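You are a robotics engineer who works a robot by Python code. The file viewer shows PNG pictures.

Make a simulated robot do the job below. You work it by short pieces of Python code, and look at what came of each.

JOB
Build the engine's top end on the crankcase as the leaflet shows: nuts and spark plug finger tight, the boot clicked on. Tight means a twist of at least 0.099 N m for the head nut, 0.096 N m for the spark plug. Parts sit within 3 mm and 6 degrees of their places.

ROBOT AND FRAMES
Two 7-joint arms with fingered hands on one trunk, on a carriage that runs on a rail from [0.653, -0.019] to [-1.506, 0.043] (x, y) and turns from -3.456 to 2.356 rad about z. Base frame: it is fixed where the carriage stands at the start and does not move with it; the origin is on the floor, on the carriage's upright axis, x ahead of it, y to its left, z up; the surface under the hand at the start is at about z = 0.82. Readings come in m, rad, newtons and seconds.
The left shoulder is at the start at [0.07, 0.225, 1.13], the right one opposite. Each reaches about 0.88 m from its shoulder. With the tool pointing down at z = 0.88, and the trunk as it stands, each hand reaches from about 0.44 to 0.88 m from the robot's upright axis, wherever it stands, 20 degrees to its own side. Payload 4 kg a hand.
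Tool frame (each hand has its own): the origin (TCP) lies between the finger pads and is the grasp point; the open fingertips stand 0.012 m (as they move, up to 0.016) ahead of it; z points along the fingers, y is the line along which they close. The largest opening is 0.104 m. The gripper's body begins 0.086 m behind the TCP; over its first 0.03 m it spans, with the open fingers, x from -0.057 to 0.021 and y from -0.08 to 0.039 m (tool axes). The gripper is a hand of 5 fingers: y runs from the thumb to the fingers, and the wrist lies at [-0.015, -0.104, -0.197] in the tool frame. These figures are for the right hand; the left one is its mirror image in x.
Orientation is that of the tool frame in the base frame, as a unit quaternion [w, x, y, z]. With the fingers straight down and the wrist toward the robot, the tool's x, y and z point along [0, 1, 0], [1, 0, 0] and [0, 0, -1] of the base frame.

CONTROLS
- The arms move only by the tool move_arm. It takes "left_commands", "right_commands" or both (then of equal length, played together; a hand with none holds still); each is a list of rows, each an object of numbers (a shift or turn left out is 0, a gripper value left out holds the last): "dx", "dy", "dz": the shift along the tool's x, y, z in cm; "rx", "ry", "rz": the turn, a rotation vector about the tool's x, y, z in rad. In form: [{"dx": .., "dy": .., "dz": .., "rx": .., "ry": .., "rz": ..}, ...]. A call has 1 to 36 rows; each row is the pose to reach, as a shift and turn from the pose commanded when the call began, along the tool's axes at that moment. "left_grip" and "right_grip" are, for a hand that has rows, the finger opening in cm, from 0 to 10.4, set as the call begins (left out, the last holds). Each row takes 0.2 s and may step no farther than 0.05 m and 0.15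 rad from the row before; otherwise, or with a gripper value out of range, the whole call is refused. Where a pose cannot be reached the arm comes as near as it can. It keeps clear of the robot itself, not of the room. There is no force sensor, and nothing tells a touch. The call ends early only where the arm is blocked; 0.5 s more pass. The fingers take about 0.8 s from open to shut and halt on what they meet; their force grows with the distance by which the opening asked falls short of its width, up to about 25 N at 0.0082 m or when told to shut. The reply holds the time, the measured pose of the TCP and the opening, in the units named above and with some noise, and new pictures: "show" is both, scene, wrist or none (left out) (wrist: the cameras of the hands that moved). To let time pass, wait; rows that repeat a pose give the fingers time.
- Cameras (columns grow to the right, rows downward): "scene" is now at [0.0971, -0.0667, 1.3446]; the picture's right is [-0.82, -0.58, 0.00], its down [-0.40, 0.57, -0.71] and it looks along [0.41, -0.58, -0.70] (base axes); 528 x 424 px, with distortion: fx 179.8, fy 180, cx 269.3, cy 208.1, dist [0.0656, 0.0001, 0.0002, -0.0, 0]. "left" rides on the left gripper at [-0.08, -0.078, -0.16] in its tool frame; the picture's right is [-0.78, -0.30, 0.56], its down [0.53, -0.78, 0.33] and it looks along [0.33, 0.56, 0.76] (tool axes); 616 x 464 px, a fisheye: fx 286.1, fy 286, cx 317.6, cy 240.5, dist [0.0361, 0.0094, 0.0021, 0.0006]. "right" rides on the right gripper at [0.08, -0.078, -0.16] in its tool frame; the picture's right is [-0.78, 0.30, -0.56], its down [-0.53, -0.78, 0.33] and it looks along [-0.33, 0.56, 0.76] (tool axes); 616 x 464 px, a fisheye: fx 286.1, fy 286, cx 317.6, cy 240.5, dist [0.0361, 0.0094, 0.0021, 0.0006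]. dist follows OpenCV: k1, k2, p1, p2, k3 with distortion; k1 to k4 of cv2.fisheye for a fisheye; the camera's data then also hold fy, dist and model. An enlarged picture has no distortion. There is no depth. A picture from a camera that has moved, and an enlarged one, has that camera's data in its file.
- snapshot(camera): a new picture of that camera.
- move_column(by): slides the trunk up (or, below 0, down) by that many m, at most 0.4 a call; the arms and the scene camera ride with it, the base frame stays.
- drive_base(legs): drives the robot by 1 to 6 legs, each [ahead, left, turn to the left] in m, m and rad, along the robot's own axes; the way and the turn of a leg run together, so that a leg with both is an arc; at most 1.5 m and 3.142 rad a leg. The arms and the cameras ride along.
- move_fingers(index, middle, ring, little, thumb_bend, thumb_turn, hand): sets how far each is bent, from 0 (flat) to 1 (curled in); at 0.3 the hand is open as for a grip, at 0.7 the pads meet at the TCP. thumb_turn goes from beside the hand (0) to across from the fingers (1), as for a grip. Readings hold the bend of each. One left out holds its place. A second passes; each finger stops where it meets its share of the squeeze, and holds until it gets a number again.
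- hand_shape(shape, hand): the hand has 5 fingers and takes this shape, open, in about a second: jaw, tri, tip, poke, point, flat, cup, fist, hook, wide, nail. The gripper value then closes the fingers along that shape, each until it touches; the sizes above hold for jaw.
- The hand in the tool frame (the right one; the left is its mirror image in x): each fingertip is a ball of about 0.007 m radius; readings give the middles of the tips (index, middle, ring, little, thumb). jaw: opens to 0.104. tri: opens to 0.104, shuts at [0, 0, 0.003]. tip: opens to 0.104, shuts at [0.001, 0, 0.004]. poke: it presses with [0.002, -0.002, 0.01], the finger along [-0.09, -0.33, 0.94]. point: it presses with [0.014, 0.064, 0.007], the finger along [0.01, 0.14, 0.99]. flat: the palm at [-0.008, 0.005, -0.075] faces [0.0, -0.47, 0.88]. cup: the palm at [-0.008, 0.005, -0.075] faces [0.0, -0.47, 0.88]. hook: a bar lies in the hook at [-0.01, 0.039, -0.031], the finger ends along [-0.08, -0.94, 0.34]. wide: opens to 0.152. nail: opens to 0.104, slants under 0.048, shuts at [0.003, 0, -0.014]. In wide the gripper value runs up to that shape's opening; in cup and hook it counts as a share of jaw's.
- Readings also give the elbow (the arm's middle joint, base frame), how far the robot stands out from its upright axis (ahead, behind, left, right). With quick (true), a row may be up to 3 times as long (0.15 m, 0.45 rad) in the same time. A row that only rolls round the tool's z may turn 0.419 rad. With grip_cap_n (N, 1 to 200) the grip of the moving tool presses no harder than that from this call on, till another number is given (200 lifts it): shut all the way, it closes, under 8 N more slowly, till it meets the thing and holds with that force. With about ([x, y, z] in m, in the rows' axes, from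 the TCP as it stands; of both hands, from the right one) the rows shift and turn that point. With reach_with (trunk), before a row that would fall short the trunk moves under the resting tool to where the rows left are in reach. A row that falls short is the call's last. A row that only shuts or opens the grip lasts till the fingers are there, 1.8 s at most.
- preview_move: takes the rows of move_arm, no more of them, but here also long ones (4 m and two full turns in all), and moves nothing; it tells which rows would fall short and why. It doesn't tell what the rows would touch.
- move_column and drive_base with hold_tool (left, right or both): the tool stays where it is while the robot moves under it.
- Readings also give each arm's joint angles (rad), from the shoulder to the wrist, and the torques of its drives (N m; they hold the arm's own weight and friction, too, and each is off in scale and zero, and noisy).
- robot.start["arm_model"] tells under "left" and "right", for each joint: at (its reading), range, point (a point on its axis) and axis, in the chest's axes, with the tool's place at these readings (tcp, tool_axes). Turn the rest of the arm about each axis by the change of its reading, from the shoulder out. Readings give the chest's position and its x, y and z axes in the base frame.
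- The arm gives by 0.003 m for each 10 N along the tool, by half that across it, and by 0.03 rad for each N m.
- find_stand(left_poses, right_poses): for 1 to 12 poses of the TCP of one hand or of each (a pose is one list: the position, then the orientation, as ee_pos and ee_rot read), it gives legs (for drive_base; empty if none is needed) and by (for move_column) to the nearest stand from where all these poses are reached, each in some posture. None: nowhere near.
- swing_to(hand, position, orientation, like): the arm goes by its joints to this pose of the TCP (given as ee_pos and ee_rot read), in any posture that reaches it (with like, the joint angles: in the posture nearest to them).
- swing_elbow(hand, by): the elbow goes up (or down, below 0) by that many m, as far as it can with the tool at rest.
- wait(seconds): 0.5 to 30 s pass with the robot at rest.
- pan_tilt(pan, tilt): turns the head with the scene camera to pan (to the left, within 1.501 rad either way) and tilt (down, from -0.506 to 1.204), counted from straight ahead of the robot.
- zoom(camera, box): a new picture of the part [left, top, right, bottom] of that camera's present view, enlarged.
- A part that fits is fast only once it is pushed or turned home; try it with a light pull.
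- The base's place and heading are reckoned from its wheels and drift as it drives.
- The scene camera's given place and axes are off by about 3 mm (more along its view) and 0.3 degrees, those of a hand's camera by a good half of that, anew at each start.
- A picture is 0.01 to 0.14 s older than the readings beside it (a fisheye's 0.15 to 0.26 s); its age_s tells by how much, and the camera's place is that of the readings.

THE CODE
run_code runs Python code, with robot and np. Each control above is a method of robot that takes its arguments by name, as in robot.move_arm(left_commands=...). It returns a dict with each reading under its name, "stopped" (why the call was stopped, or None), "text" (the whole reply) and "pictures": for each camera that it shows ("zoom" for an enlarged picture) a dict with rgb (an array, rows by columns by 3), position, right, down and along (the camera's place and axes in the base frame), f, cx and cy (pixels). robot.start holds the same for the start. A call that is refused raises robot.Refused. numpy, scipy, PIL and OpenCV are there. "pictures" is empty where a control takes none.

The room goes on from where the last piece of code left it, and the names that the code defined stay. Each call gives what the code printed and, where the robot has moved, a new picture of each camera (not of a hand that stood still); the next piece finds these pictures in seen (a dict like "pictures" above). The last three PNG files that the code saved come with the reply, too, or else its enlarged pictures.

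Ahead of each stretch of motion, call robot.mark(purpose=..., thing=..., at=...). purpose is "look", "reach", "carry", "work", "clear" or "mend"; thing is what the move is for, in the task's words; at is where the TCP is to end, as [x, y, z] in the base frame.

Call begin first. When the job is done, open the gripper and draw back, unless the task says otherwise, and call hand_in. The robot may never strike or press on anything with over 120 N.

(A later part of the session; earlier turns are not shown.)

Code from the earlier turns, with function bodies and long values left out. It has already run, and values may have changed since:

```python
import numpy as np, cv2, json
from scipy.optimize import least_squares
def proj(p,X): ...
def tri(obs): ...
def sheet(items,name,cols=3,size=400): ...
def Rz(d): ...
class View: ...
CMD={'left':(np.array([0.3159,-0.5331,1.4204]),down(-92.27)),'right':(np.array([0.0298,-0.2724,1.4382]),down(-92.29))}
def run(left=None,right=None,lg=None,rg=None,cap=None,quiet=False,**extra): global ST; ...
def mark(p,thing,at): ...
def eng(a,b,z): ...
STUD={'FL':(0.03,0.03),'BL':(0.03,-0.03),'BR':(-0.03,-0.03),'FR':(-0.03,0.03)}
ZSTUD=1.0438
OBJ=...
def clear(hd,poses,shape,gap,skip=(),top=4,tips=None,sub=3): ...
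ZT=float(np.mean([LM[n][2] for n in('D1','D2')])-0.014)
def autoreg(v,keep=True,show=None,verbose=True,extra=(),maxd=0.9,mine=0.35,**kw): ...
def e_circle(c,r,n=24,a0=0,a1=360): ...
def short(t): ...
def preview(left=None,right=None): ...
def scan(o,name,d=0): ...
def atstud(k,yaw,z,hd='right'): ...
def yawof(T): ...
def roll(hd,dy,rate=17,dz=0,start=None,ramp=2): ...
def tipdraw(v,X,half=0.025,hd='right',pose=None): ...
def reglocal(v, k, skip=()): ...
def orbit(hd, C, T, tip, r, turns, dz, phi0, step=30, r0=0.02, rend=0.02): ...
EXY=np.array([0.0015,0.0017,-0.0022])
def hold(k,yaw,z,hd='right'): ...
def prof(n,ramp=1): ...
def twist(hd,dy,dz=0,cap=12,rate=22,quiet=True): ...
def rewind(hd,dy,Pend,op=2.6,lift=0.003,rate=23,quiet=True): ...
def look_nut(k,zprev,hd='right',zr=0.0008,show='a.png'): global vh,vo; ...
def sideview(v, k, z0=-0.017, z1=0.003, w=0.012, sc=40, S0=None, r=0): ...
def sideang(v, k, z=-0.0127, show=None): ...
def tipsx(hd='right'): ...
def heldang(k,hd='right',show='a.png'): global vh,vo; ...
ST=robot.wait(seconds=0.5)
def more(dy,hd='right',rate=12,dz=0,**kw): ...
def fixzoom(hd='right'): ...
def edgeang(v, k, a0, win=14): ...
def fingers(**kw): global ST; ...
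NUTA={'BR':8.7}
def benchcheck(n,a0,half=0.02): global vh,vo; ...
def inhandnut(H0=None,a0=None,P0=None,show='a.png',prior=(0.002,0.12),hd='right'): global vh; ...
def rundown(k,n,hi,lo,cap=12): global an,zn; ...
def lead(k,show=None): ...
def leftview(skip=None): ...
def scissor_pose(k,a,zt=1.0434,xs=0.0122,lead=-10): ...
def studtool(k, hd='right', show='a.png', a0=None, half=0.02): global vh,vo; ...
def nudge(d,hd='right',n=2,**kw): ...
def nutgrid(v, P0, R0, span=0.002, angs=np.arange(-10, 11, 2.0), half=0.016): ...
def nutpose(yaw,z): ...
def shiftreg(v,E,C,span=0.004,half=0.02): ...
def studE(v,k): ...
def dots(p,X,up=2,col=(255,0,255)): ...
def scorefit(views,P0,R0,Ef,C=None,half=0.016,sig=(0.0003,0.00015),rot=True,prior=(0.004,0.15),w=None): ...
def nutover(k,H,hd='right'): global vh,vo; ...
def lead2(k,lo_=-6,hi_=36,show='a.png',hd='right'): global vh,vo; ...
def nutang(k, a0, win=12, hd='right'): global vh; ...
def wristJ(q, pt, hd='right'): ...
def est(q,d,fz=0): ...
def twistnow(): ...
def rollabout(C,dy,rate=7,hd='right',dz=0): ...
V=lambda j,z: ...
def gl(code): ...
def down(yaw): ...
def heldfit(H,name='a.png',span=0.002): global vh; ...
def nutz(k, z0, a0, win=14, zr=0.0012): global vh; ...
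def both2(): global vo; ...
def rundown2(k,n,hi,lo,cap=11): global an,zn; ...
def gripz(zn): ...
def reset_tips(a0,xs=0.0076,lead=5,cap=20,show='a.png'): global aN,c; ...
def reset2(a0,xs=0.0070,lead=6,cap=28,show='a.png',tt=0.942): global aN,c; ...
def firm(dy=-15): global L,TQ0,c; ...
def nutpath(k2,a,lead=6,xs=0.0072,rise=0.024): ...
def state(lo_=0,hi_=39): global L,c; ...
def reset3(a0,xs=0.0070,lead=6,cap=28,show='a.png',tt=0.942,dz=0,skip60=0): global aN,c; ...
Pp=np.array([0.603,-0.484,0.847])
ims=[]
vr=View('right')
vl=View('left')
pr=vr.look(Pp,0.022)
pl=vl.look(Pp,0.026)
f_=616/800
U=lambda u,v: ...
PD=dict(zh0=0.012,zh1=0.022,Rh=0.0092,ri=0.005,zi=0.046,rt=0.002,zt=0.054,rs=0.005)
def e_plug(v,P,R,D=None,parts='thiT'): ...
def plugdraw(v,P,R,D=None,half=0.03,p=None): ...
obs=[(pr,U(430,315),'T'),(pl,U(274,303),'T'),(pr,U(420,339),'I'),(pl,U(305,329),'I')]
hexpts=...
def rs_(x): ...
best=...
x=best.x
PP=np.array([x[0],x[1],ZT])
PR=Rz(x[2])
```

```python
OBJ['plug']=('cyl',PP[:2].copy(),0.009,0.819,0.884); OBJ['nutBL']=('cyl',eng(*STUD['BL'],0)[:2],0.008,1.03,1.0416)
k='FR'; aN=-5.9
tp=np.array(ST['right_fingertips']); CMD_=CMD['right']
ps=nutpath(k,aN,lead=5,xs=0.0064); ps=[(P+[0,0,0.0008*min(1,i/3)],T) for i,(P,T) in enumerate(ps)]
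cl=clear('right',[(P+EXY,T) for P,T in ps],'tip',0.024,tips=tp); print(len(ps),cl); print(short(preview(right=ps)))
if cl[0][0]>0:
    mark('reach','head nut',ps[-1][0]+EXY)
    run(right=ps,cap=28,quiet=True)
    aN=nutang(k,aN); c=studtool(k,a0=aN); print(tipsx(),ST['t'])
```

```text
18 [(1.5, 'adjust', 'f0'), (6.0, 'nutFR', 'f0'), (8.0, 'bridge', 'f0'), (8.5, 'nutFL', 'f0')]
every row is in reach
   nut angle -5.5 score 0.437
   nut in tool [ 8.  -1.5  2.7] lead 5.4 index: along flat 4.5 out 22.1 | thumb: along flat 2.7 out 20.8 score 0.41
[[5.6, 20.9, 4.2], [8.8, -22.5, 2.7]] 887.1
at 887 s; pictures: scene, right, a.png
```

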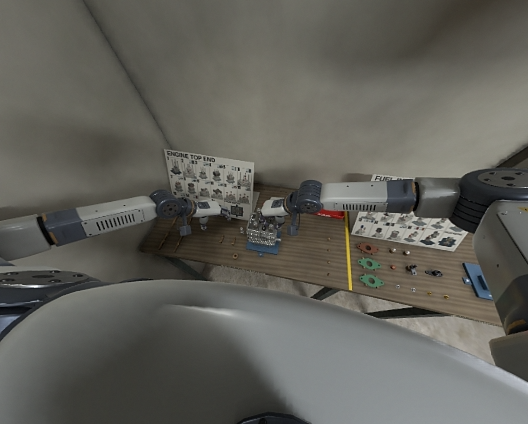

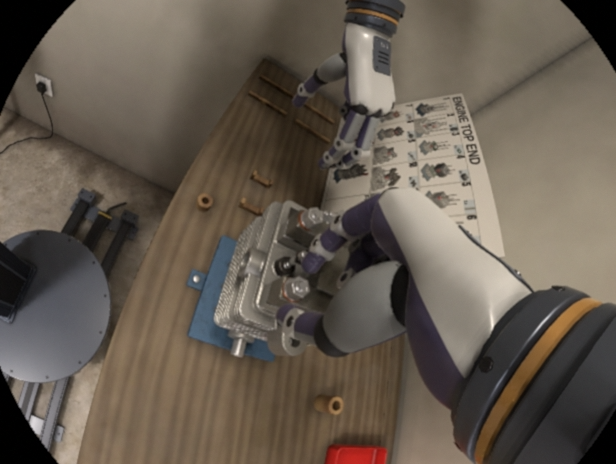

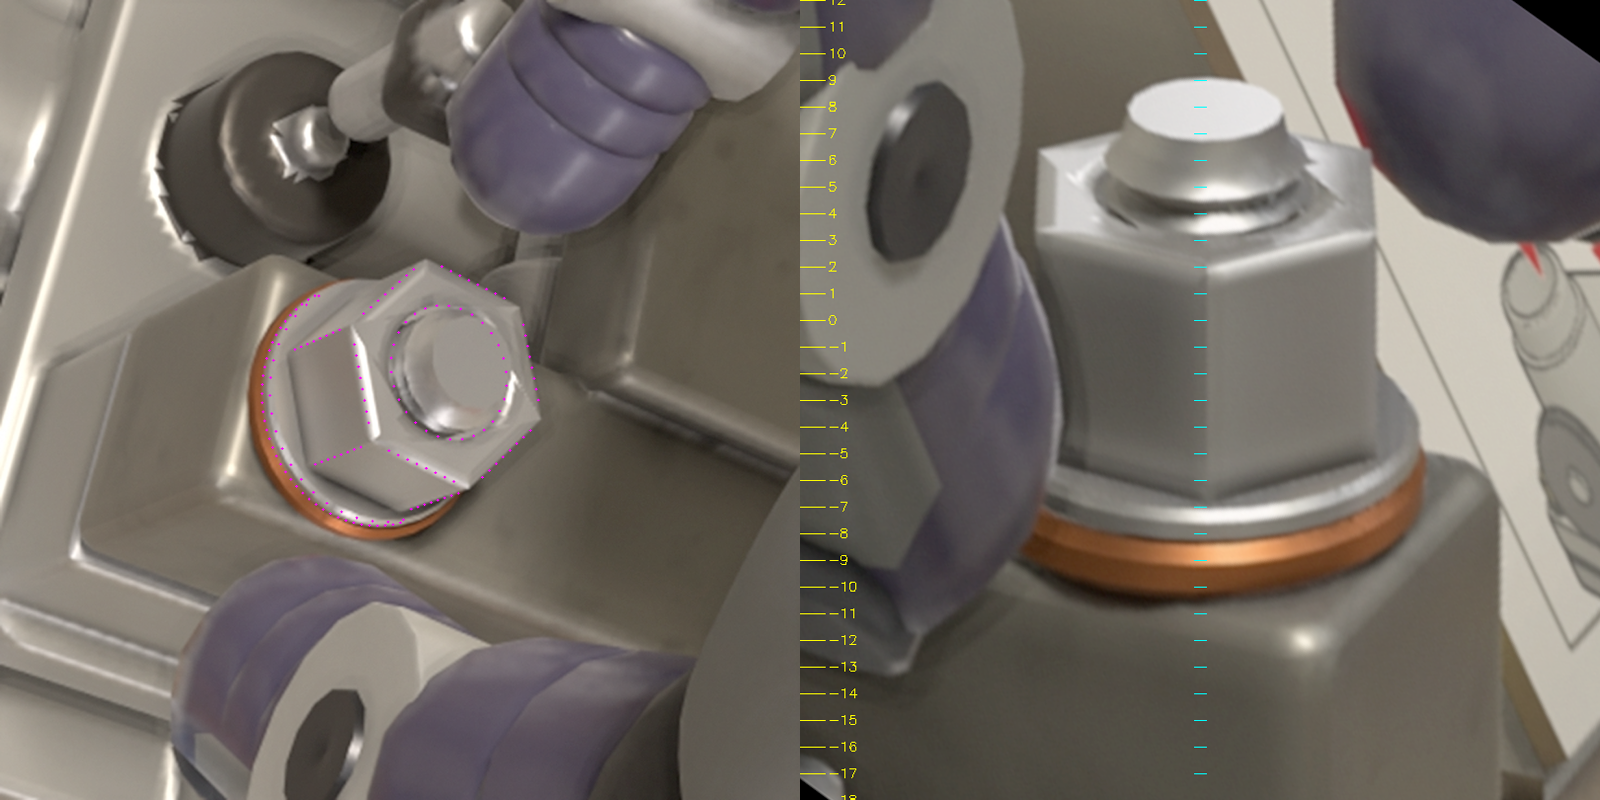

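```python
mark('work','head nut',CMD['right'][0]+EXY)
TQ0=np.array(ST['right_joint torques'][4:]); print(TQ0)
fingers(index=0.78,thumb_bend=0.78); state(-3,15)
```

```text
[-0.02  0.66  0.11]
{'index': 0.78, 'thumb_bend': 0.78, 'hand': 'right'} t 888.2 None gap 0.0071 shape fingers tips [[8.1, 13.1, 4.0], [9.9, -8.1, 1.8]] hand off (tool) [-0.  -3.1  4.2] tq [0.32, 1.61, 0.28] bend [0.66, 0.93, 0.95, 0.96, 0.69, 0.97]
   lead 3.0 nut angle 52.2 score 0.289
   by the wrist torques: Fx,Fy [-2.396 -4.492] tightening twist 0.003
   nut in tool [7.3 3.6 2.7] lead 2.9 index: along flat -0.3 out 9.6 | thumb: along flat 3.2 out 11.5 score 0.3
at 888 s; pictures: scene, right, a.png
```

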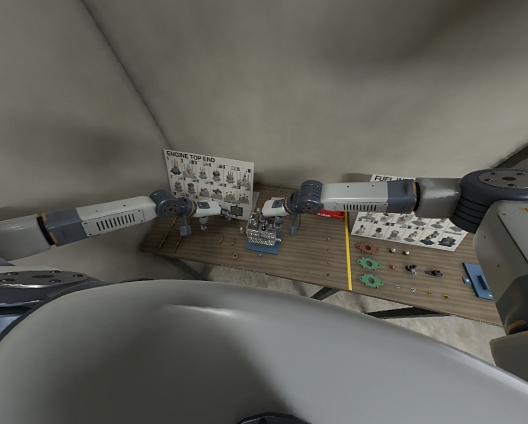

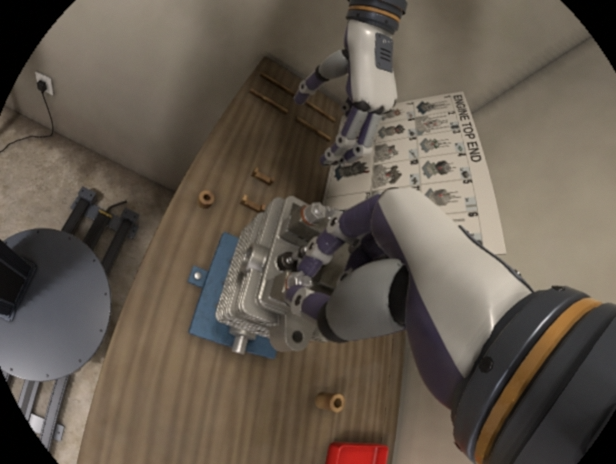

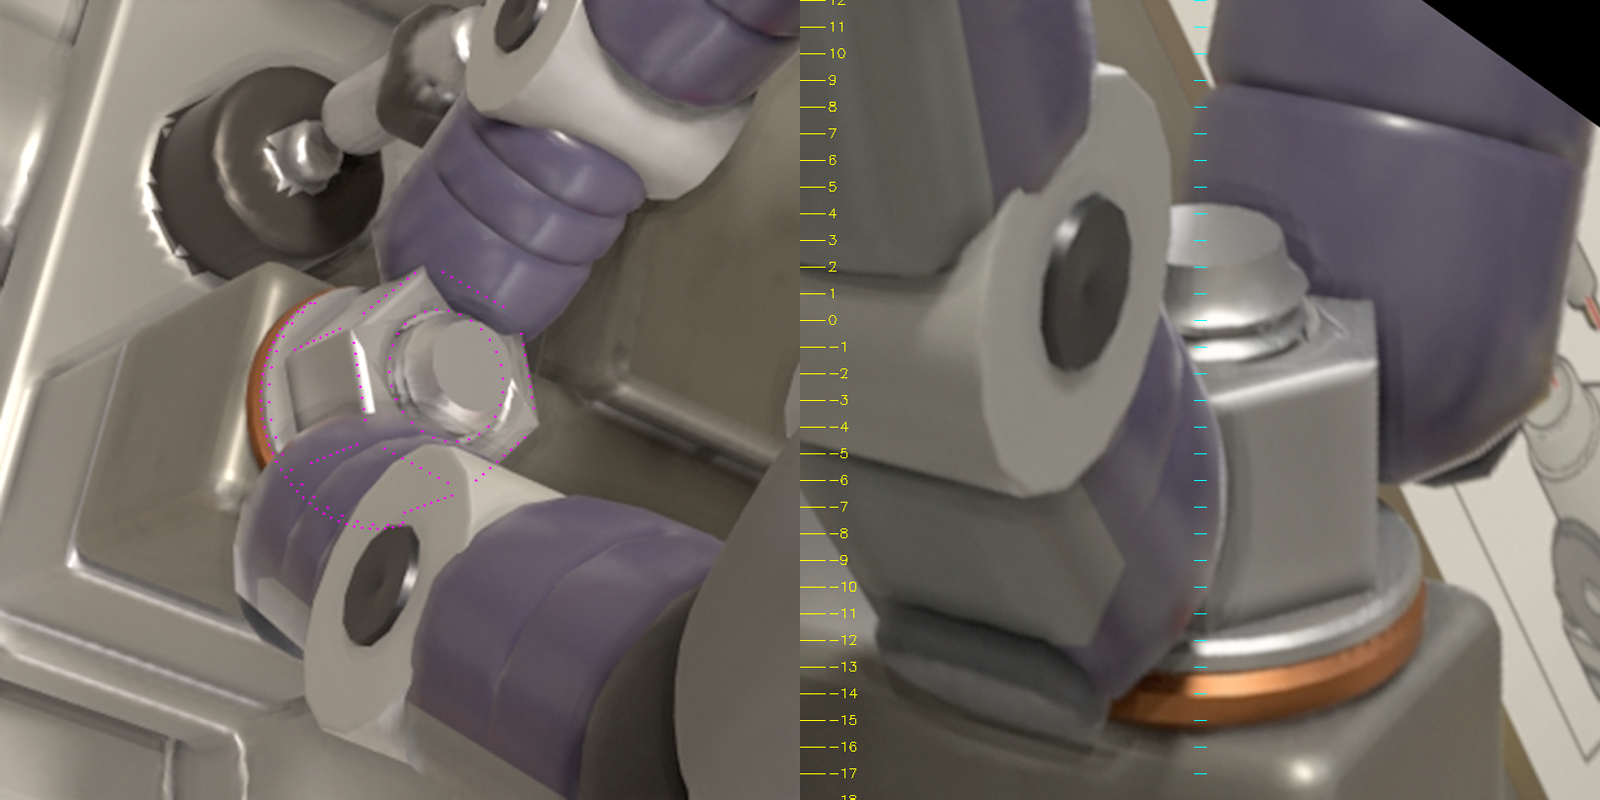

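```python
def rollc(dy,yc,lo_,hi_):
    P_,T_=CMD['right']; rollabout(eng(*STUD[k],ZSTUD)+T_@np.array([0,yc/1000,0]),dy,rate=6); state(lo_,hi_)
rollc(-11,-6,-9,24)
```

```text
yaw -21.9 t 889.1 gap 0.0072 tips [[7.4, 15.7, 3.2], [7.5, -7.7, 2.7]] hand off (tool) [ 0.7 -1.4  4.6] tq [-0.37, 1.74, 0.41] bend [0.66, 0.93, 0.95, 0.96, 0.69, 0.98]
   lead 14.2 nut angle 52.6 score 0.279
   by the wrist torques: Fx,Fy [ 0.512 -6.807] tightening twist 0.242
   nut in tool [8.3 3.4 3.2] lead 14.0 index: along flat 3.9 out 11.7 | thumb: along flat 1.9 out 11.0 score 0.3
at 889 s; pictures: scene, right, a.png
```

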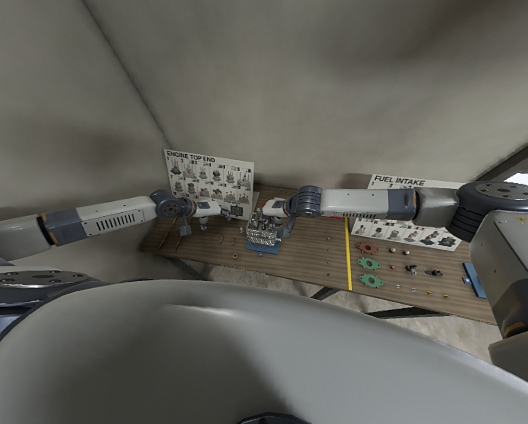

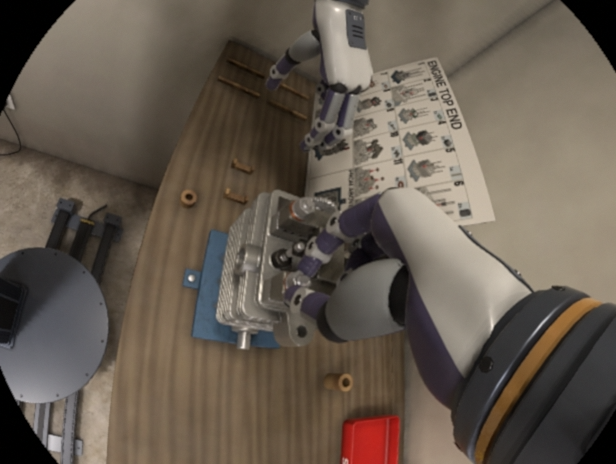

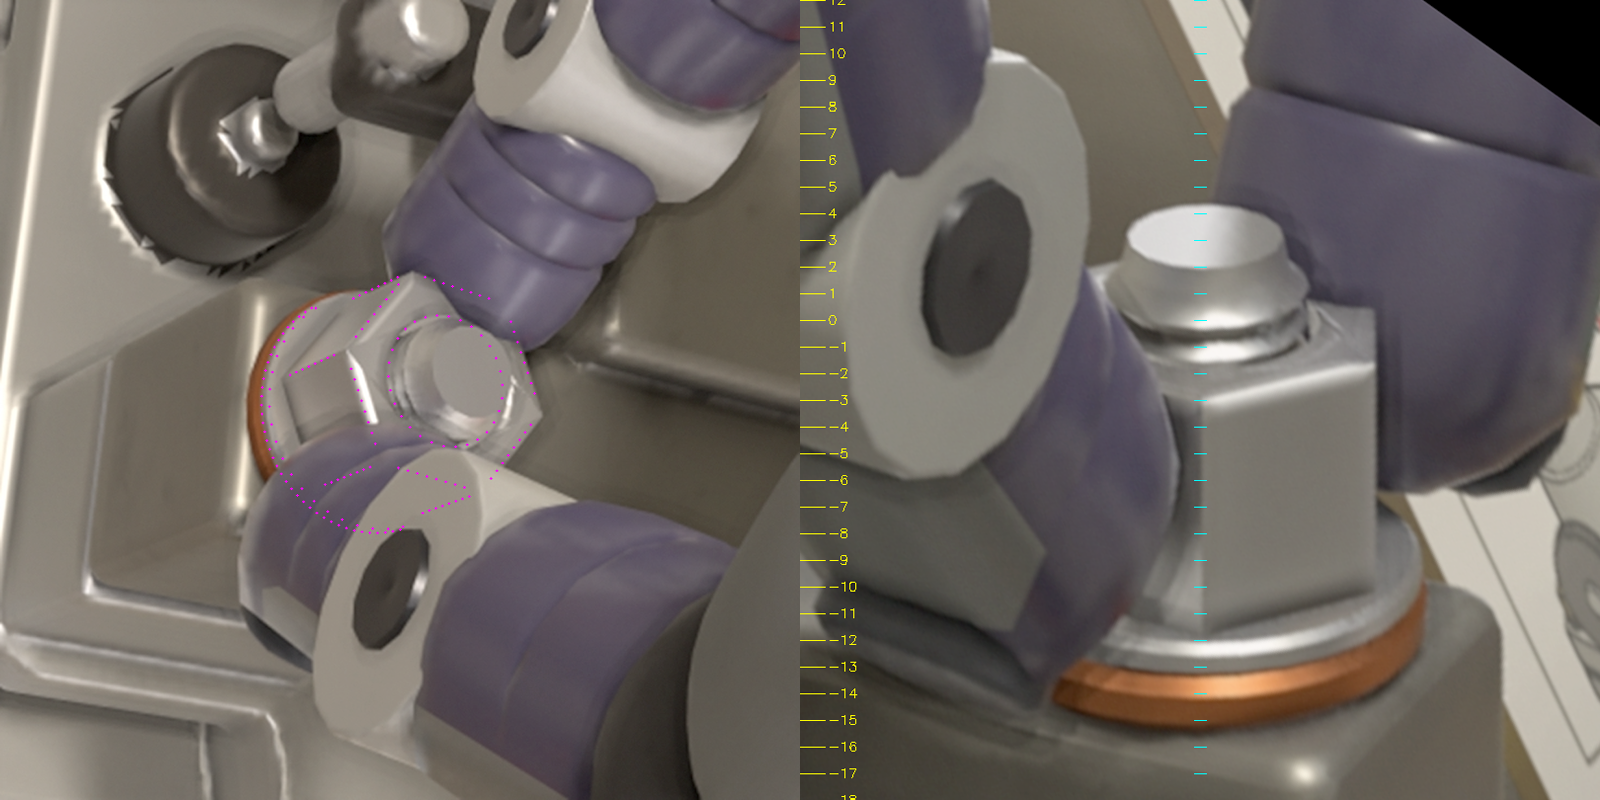

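```python
fingers(thumb_turn=0.928); state(-9,24)
```

```text
{'thumb_turn': 0.928, 'hand': 'right'} t 890.0 None gap 0.0047 shape fingers tips [[6.5, 9.0, 0.6], [18.2, -7.5, 1.0]] hand off (tool) [-7.9 -2.4  4. ] tq [0.77, 2.71, 0.81] bend [0.71, 0.93, 0.95, 0.96, 0.69, 0.93]
   lead 6.0 nut angle 44.2 score 0.282
   by the wrist torques: Fx,Fy [-6.994 -8.433] tightening twist 0.371
   nut in tool [14.4  2.3  1.3] lead 5.9 index: along flat 8.5 out 5.8 | thumb: along flat 4.8 out 9.4 score 0.28
at 890 s; pictures: scene, right, a.png
```

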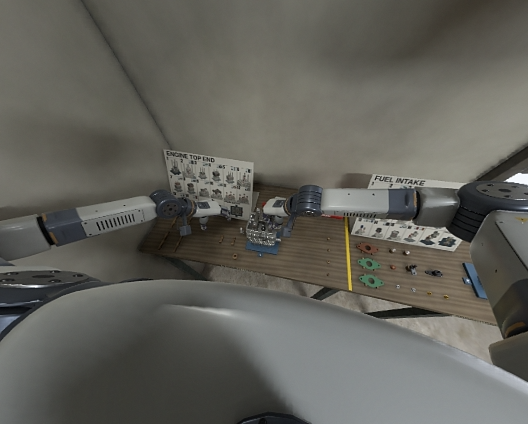

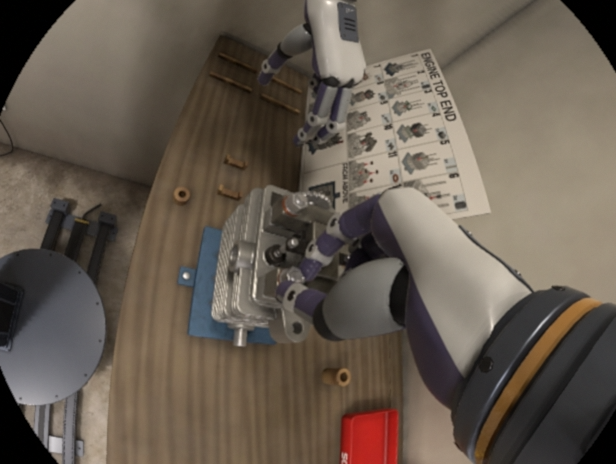

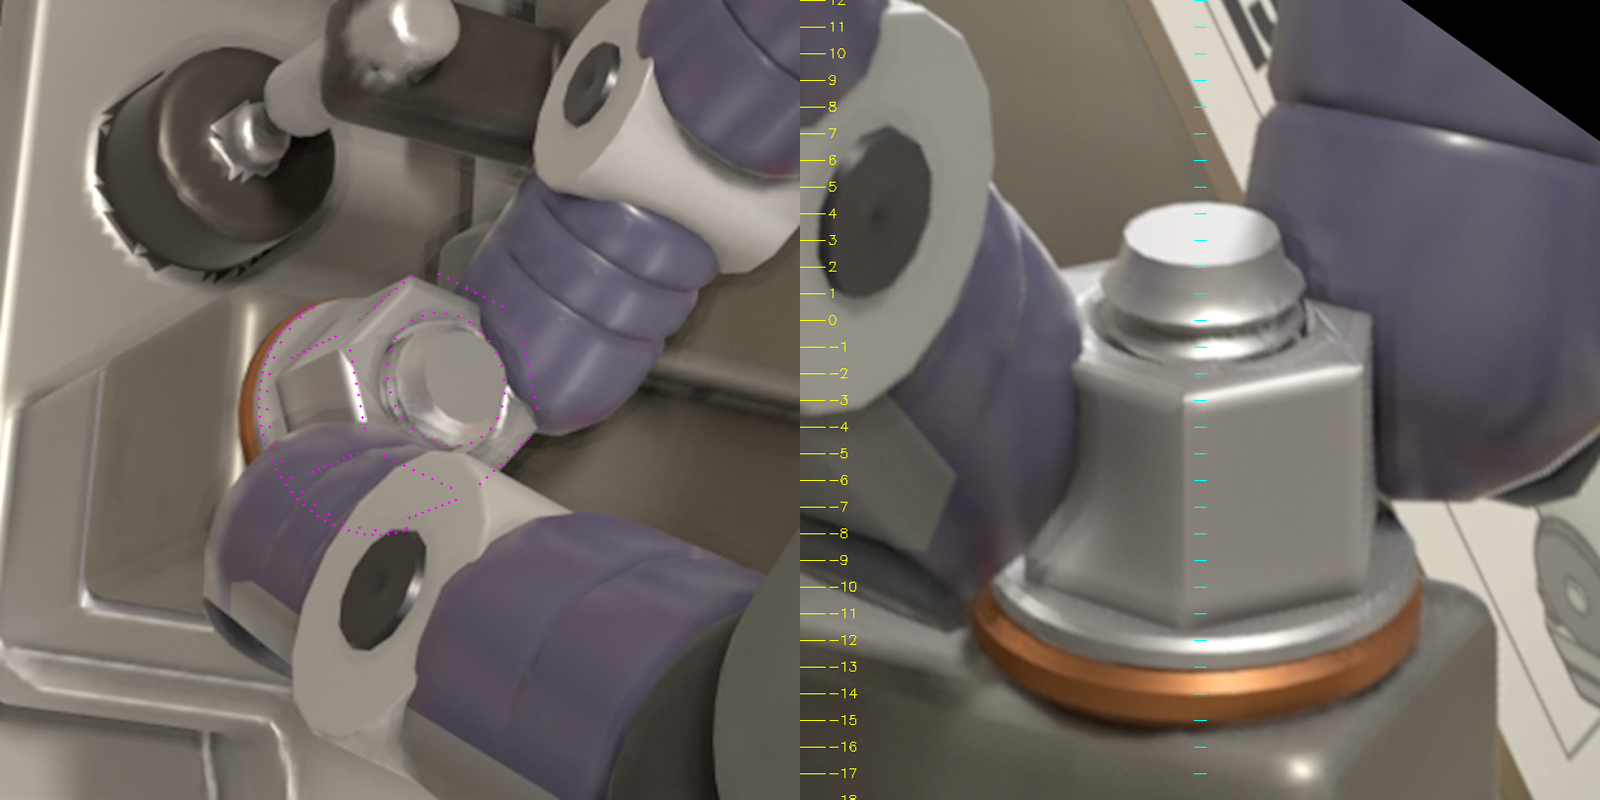

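```python
fingers(index=0.605,thumb_bend=0.60,thumb_turn=0.942)
aN=nutang(k,-11.); c=studtool(k,a0=aN); NUTA['FR']=aN%60
tp=np.array(ST['right_fingertips'])
for a in (-7.4,-67.4):
    ps=nutpath('BR',a,lead=5,xs=0.0066); print(a,len(ps),clear('right',[(P+EXY,T) for P,T in ps],'tip',0.024,tips=tp))
```

```text
{'index': 0.605, 'thumb_bend': 0.6, 'thumb_turn': 0.942, 'hand': 'right'} t 891.2 None gap 0.0262 shape fingers tips [[5.9, 18.9, 3.9], [7.6, -22.1, 2.7]] hand off (tool) [0.4 2.6 3.1] tq [-0.09, 0.53, 0.11] bend [0.61, 0.93, 0.95, 0.96, 0.58, 0.97]
   nut angle -14.2 score 0.412
   nut in tool [ 8.7 -0.6  3.9] lead 7.7 index: along flat 5.4 out 18.9 | thumb: along flat 1.8 out 21.5 score 0.38
-7.4 8 [(2.9, 'adjust', 'f0'), (3.9, 'nutBR', 'f0'), (5.8, 'nutFR', 'f0'), (6.6, 'railR', 'f0')]
-67.4 13 [(3.7, 'railR', 'thumb'), (3.9, 'nutBR', 'f0'), (5.8, 'nutFR', 'f0'), (7.9, 'bridge', 'thumb')]
at 891 s; pictures: scene, right, a.png
```

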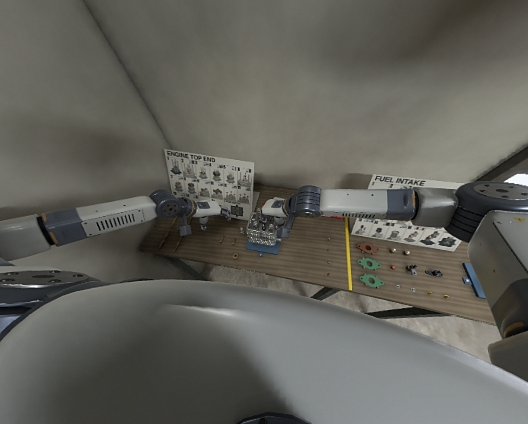

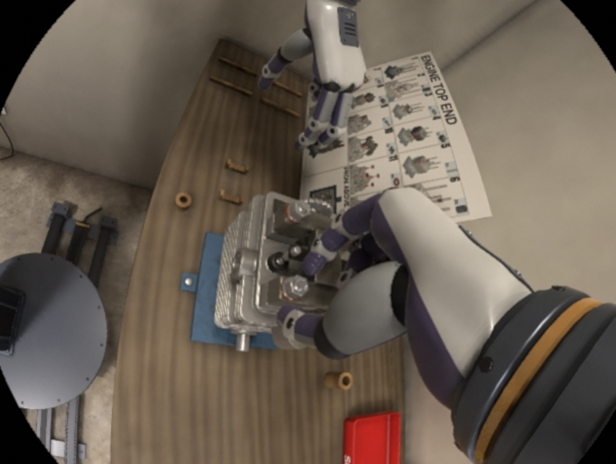

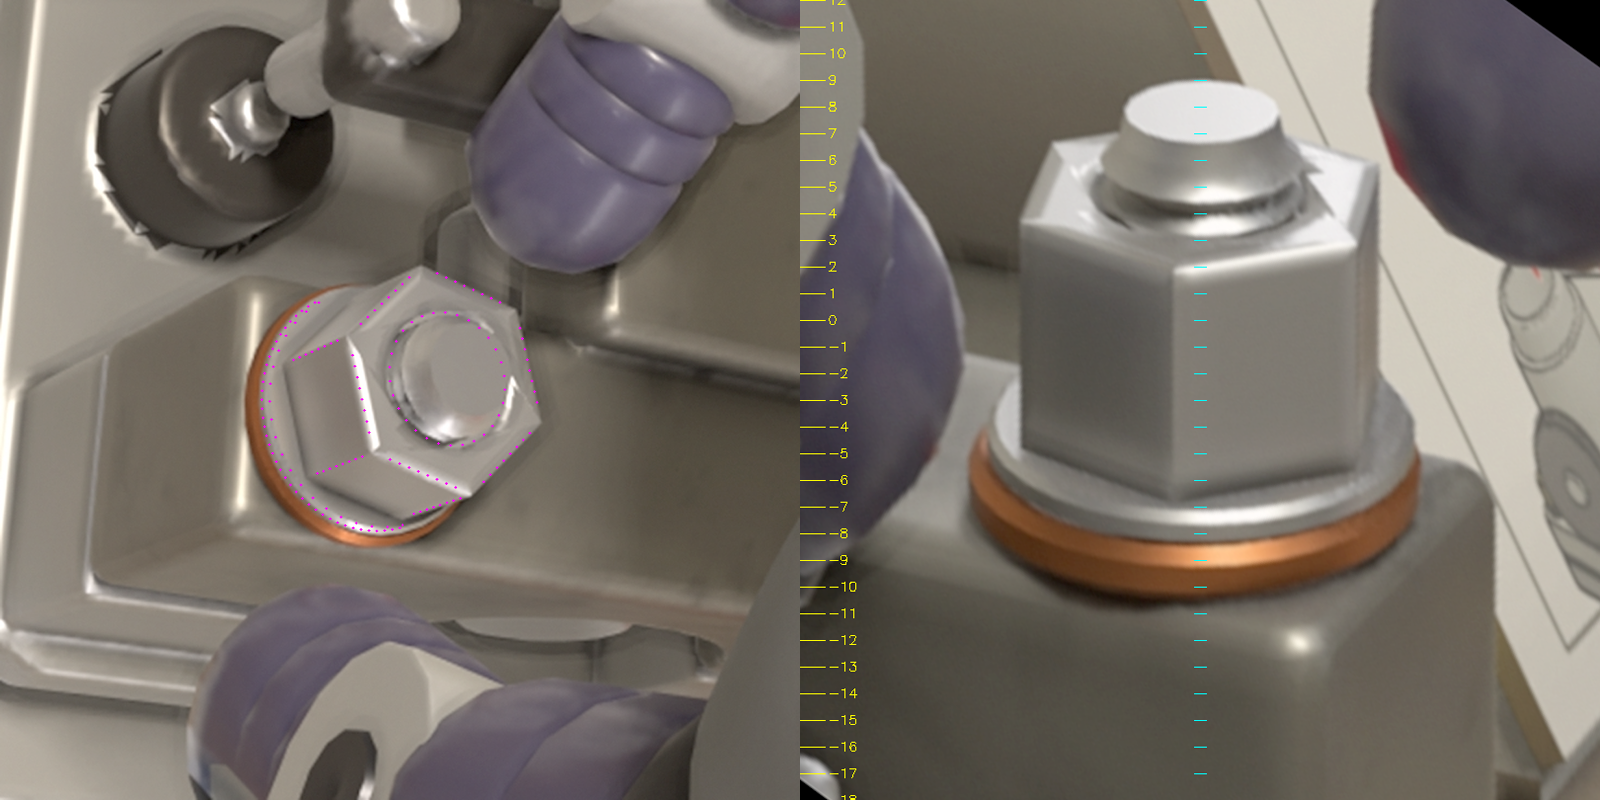

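```python
k='BR'; aN=-7.4
ps=nutpath(k,aN,lead=5,xs=0.0070); ps=[(P+[0,0,0.0005*min(1,i/3)],T) for i,(P,T) in enumerate(ps)]
mark('reach','head nut',ps[-1][0]+EXY)
run(right=ps,cap=28,quiet=True)
aN=nutang(k,aN); c=studtool(k,a0=aN,show=None); print(tipsx(),ST['t'])
if 0.0062<c[0]<0.0085:
    mark('work','head nut',CMD['right'][0]+EXY)
    TQ0=np.array(ST['right_joint torques'][4:])
    fingers(index=0.78,thumb_bend=0.78); state(-3,15)
```

```text
nut angle -6.6 score 0.408
   nut in tool [ 6.5 -0.3  3.6] lead 5.6 index: along flat 2.3 out 20.2 | thumb: along flat 2.3 out 21.1 score 0.38
[[6.2, 20.1, 4.2], [6.7, -21.5, 3.8]] 893.2
{'index': 0.78, 'thumb_bend': 0.78, 'hand': 'right'} t 894.4 None gap 0.0074 shape fingers tips [[8.0, 13.9, 3.7], [11.1, -7.8, 1.9]] hand off (tool) [-2.5 -0.9  3.1] tq [0.61, 1.3, 0.4] bend [0.65, 0.93, 0.95, 0.96, 0.69, 0.97]
   lead 0.0 nut angle 47.8 score 0.273
   by the wrist torques: Fx,Fy [-2.601 -3.344] tightening twist 0.158
   nut in tool [8.1 3.5 4.4] lead -0.2 index: along flat 0.0 out 10.4 | thumb: along flat 3.0 out 11.4 score 0.27
at 894 s; pictures: scene, right, a.png
```

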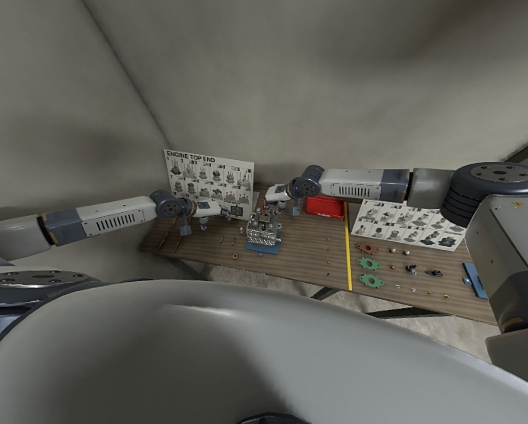

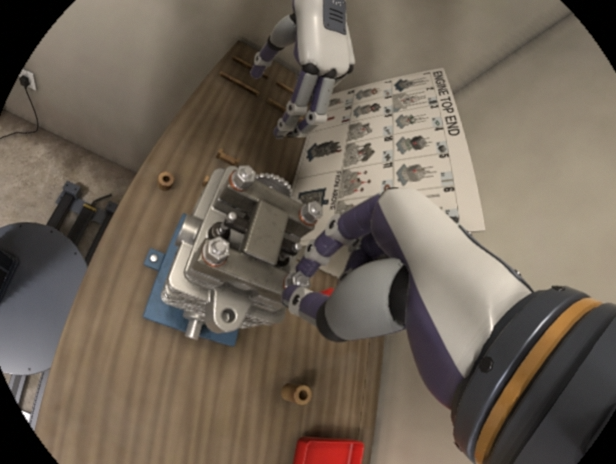

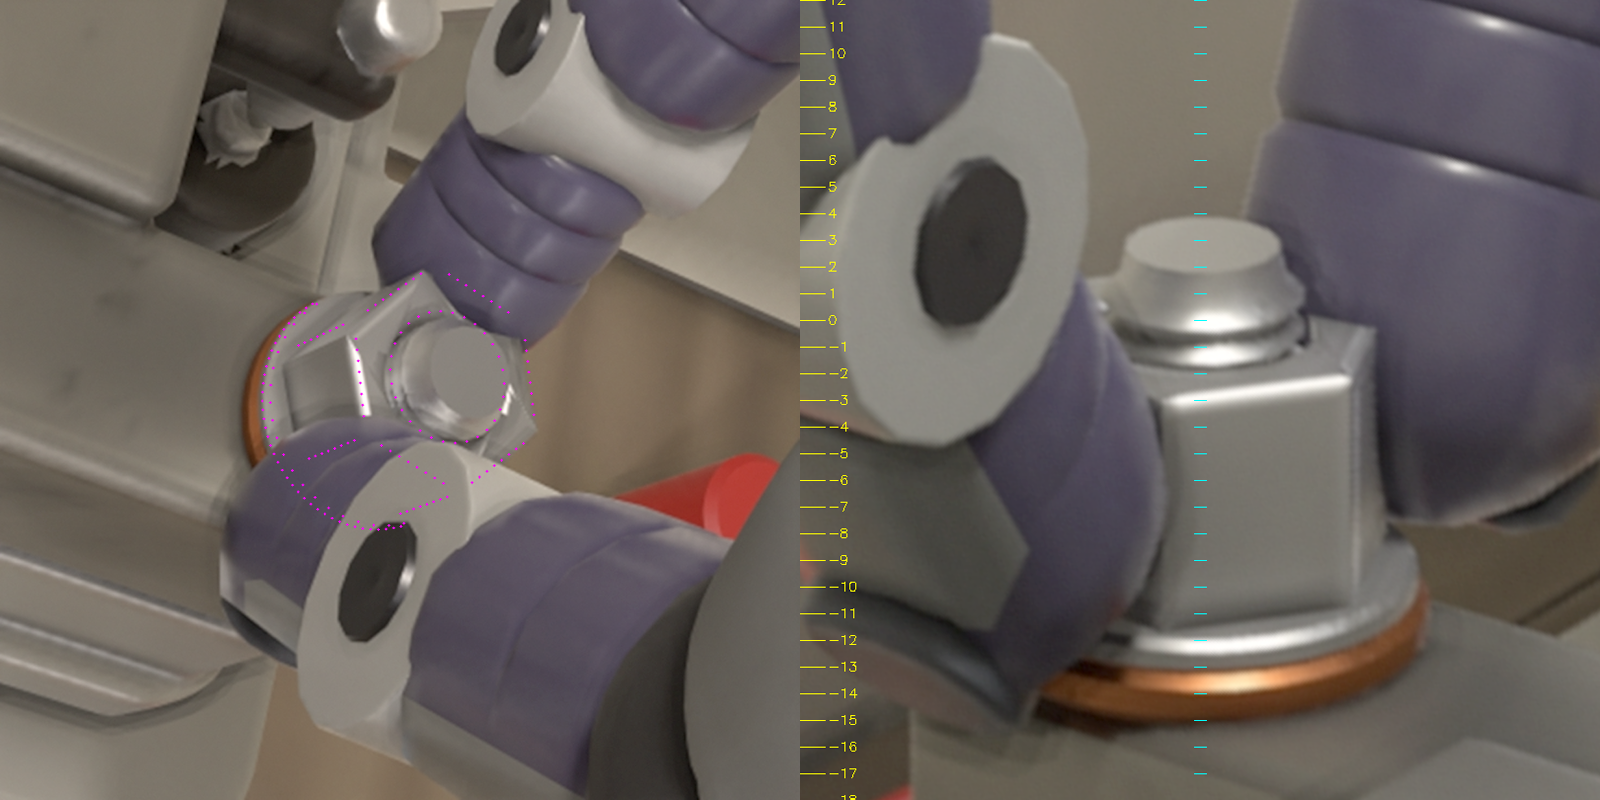

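```python
rollc(-10,-2,-9,24)
```

```text
yaw -22.4 t 895.3 gap 0.0078 tips [[8.4, 13.7, 4.6], [11.4, -8.9, 2.6]] hand off (tool) [-0.4 -2.7  4. ] tq [0.12, 1.8, 0.46] bend [0.65, 0.93, 0.95, 0.96, 0.69, 0.97]
   lead 2.2 nut angle 40.0 score 0.285
   by the wrist torques: Fx,Fy [-0.3   -5.893] tightening twist 0.277
   nut in tool [9.5 2.7 2.9] lead 2.1 index: along flat 1.5 out 10.9 | thumb: along flat 2.3 out 11.6 score 0.28
at 895 s; pictures: scene, right, a.png
```

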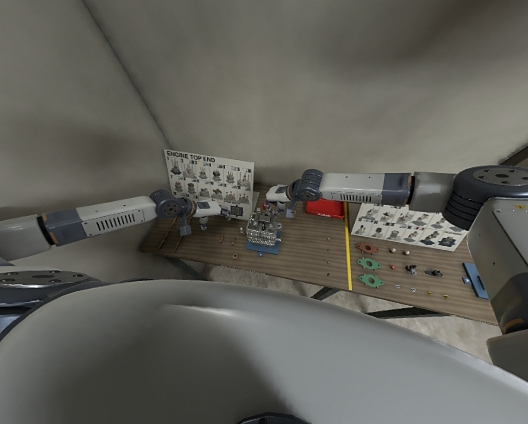

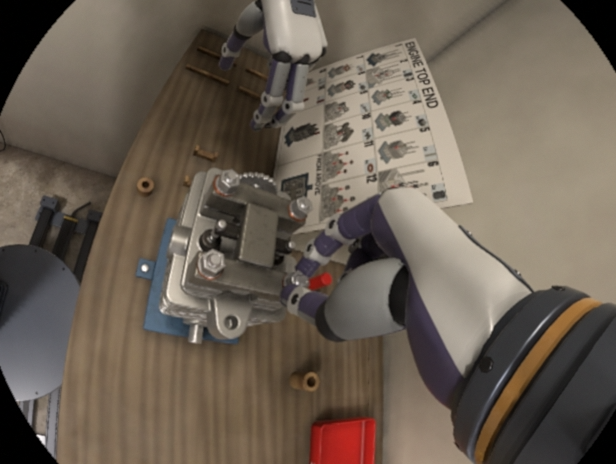

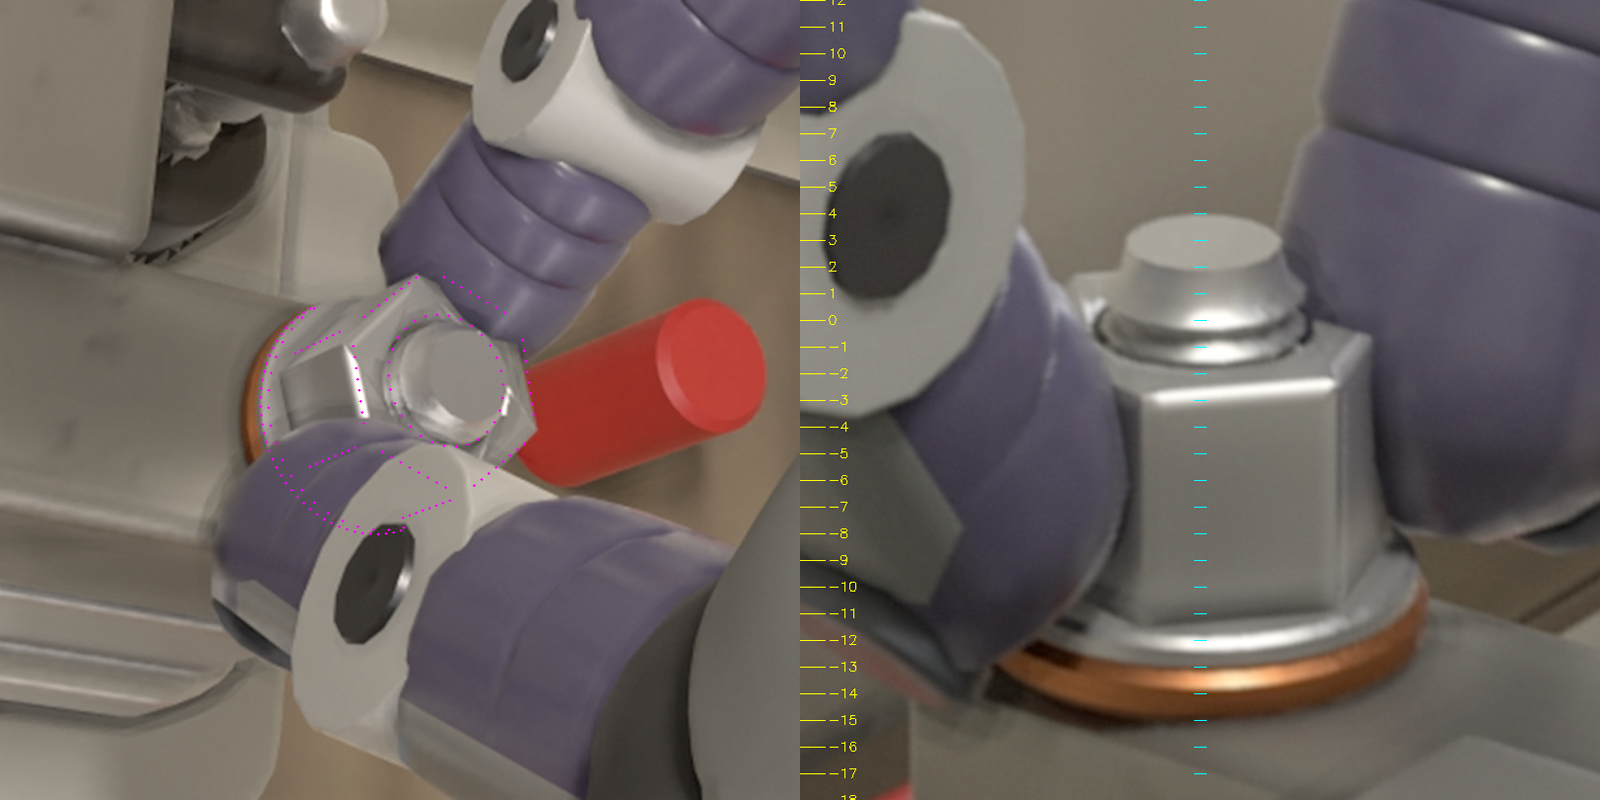

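```python
rollc(-8,1,-3,27)
```

```text
yaw -30.4 t 896.2 gap 0.0078 tips [[8.4, 13.7, 4.6], [10.8, -8.2, 2.6]] hand off (tool) [-0.2 -2.5  3.9] tq [-0.18, 1.47, 0.44] bend [0.65, 0.93, 0.95, 0.96, 0.69, 0.97]
   lead 13.5 nut angle 43.6 score 0.278
   by the wrist torques: Fx,Fy [ 0.55  -5.453] tightening twist 0.3
   nut in tool [9.4 2.4 2.6] lead 13.0 index: along flat 3.5 out 10.8 | thumb: along flat 3.7 out 10.0 score 0.27
at 896 s; pictures: scene, right, a.png
```

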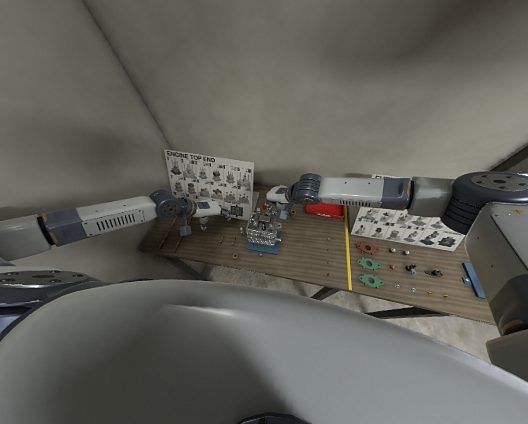

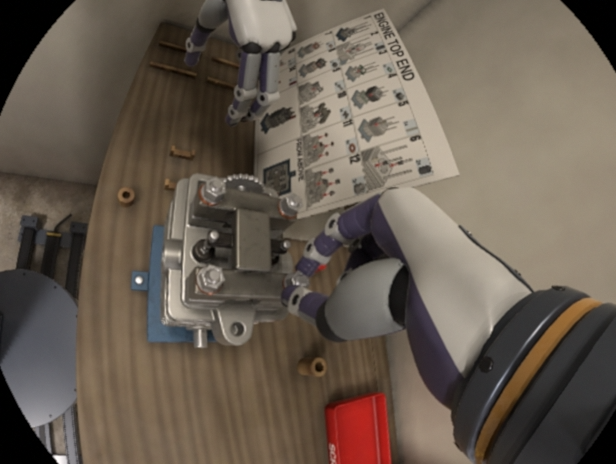

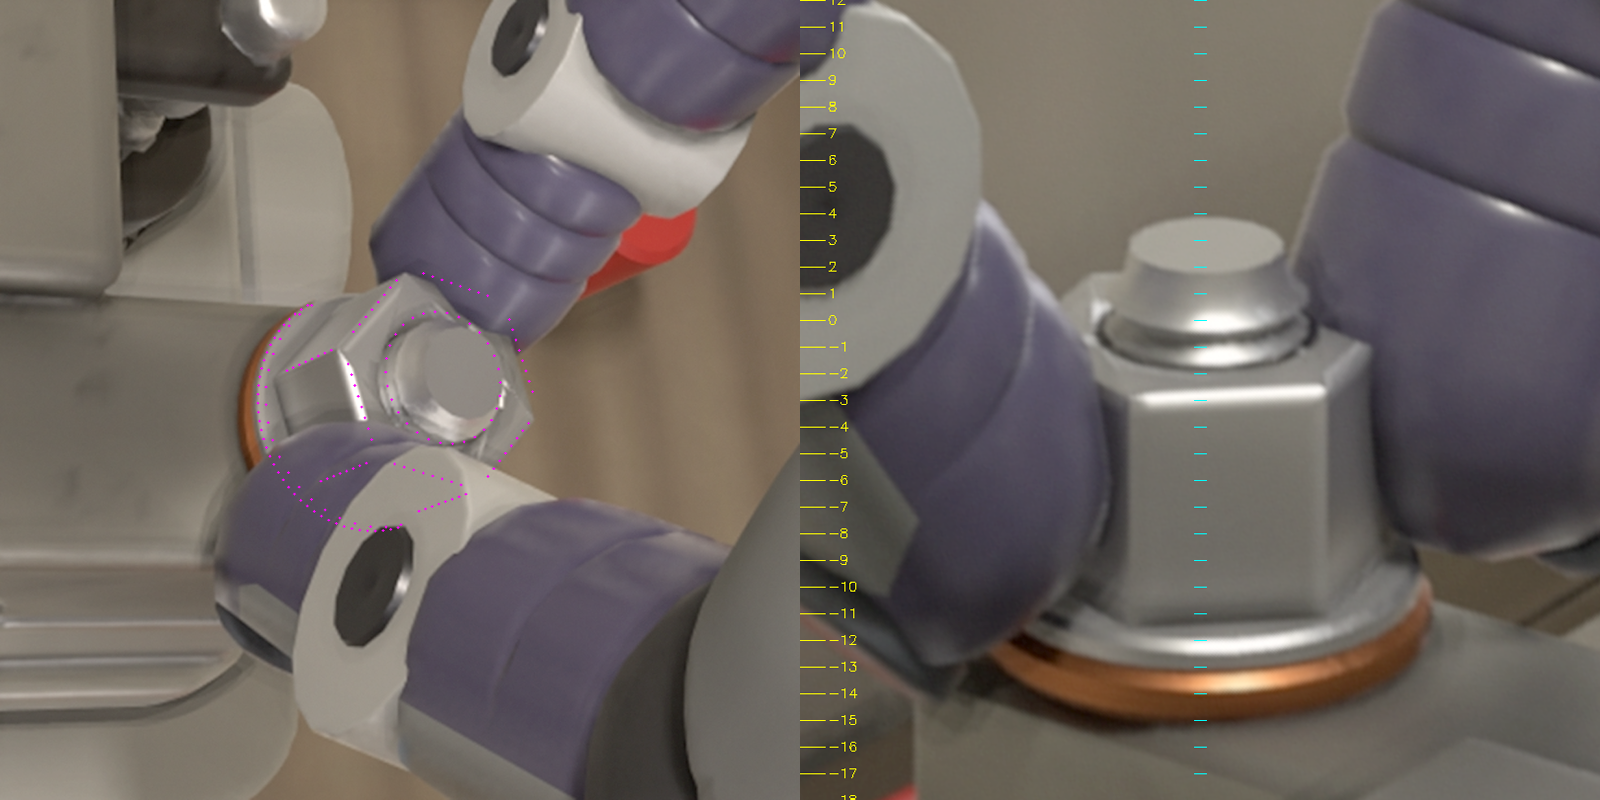

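```python
rollc(-8,1,3,33)
```

```text
yaw -38.4 t 897.0 gap 0.0078 tips [[8.4, 13.7, 4.6], [9.8, -9.4, 3.1]] hand off (tool) [-0.7 -1.8  3.4] tq [-0.34, 1.46, 0.51] bend [0.65, 0.93, 0.95, 0.96, 0.69, 0.97]
   lead 6.0 nut angle 28.1 score 0.265
   by the wrist torques: Fx,Fy [-0.018 -6.224] tightening twist 0.344
   nut in tool [9.5 2.7 2.8] lead 5.5 index: along flat 2.1 out 10.8 | thumb: along flat 1.5 out 12.0 score 0.26
at 897 s; pictures: scene, right, a.png
```

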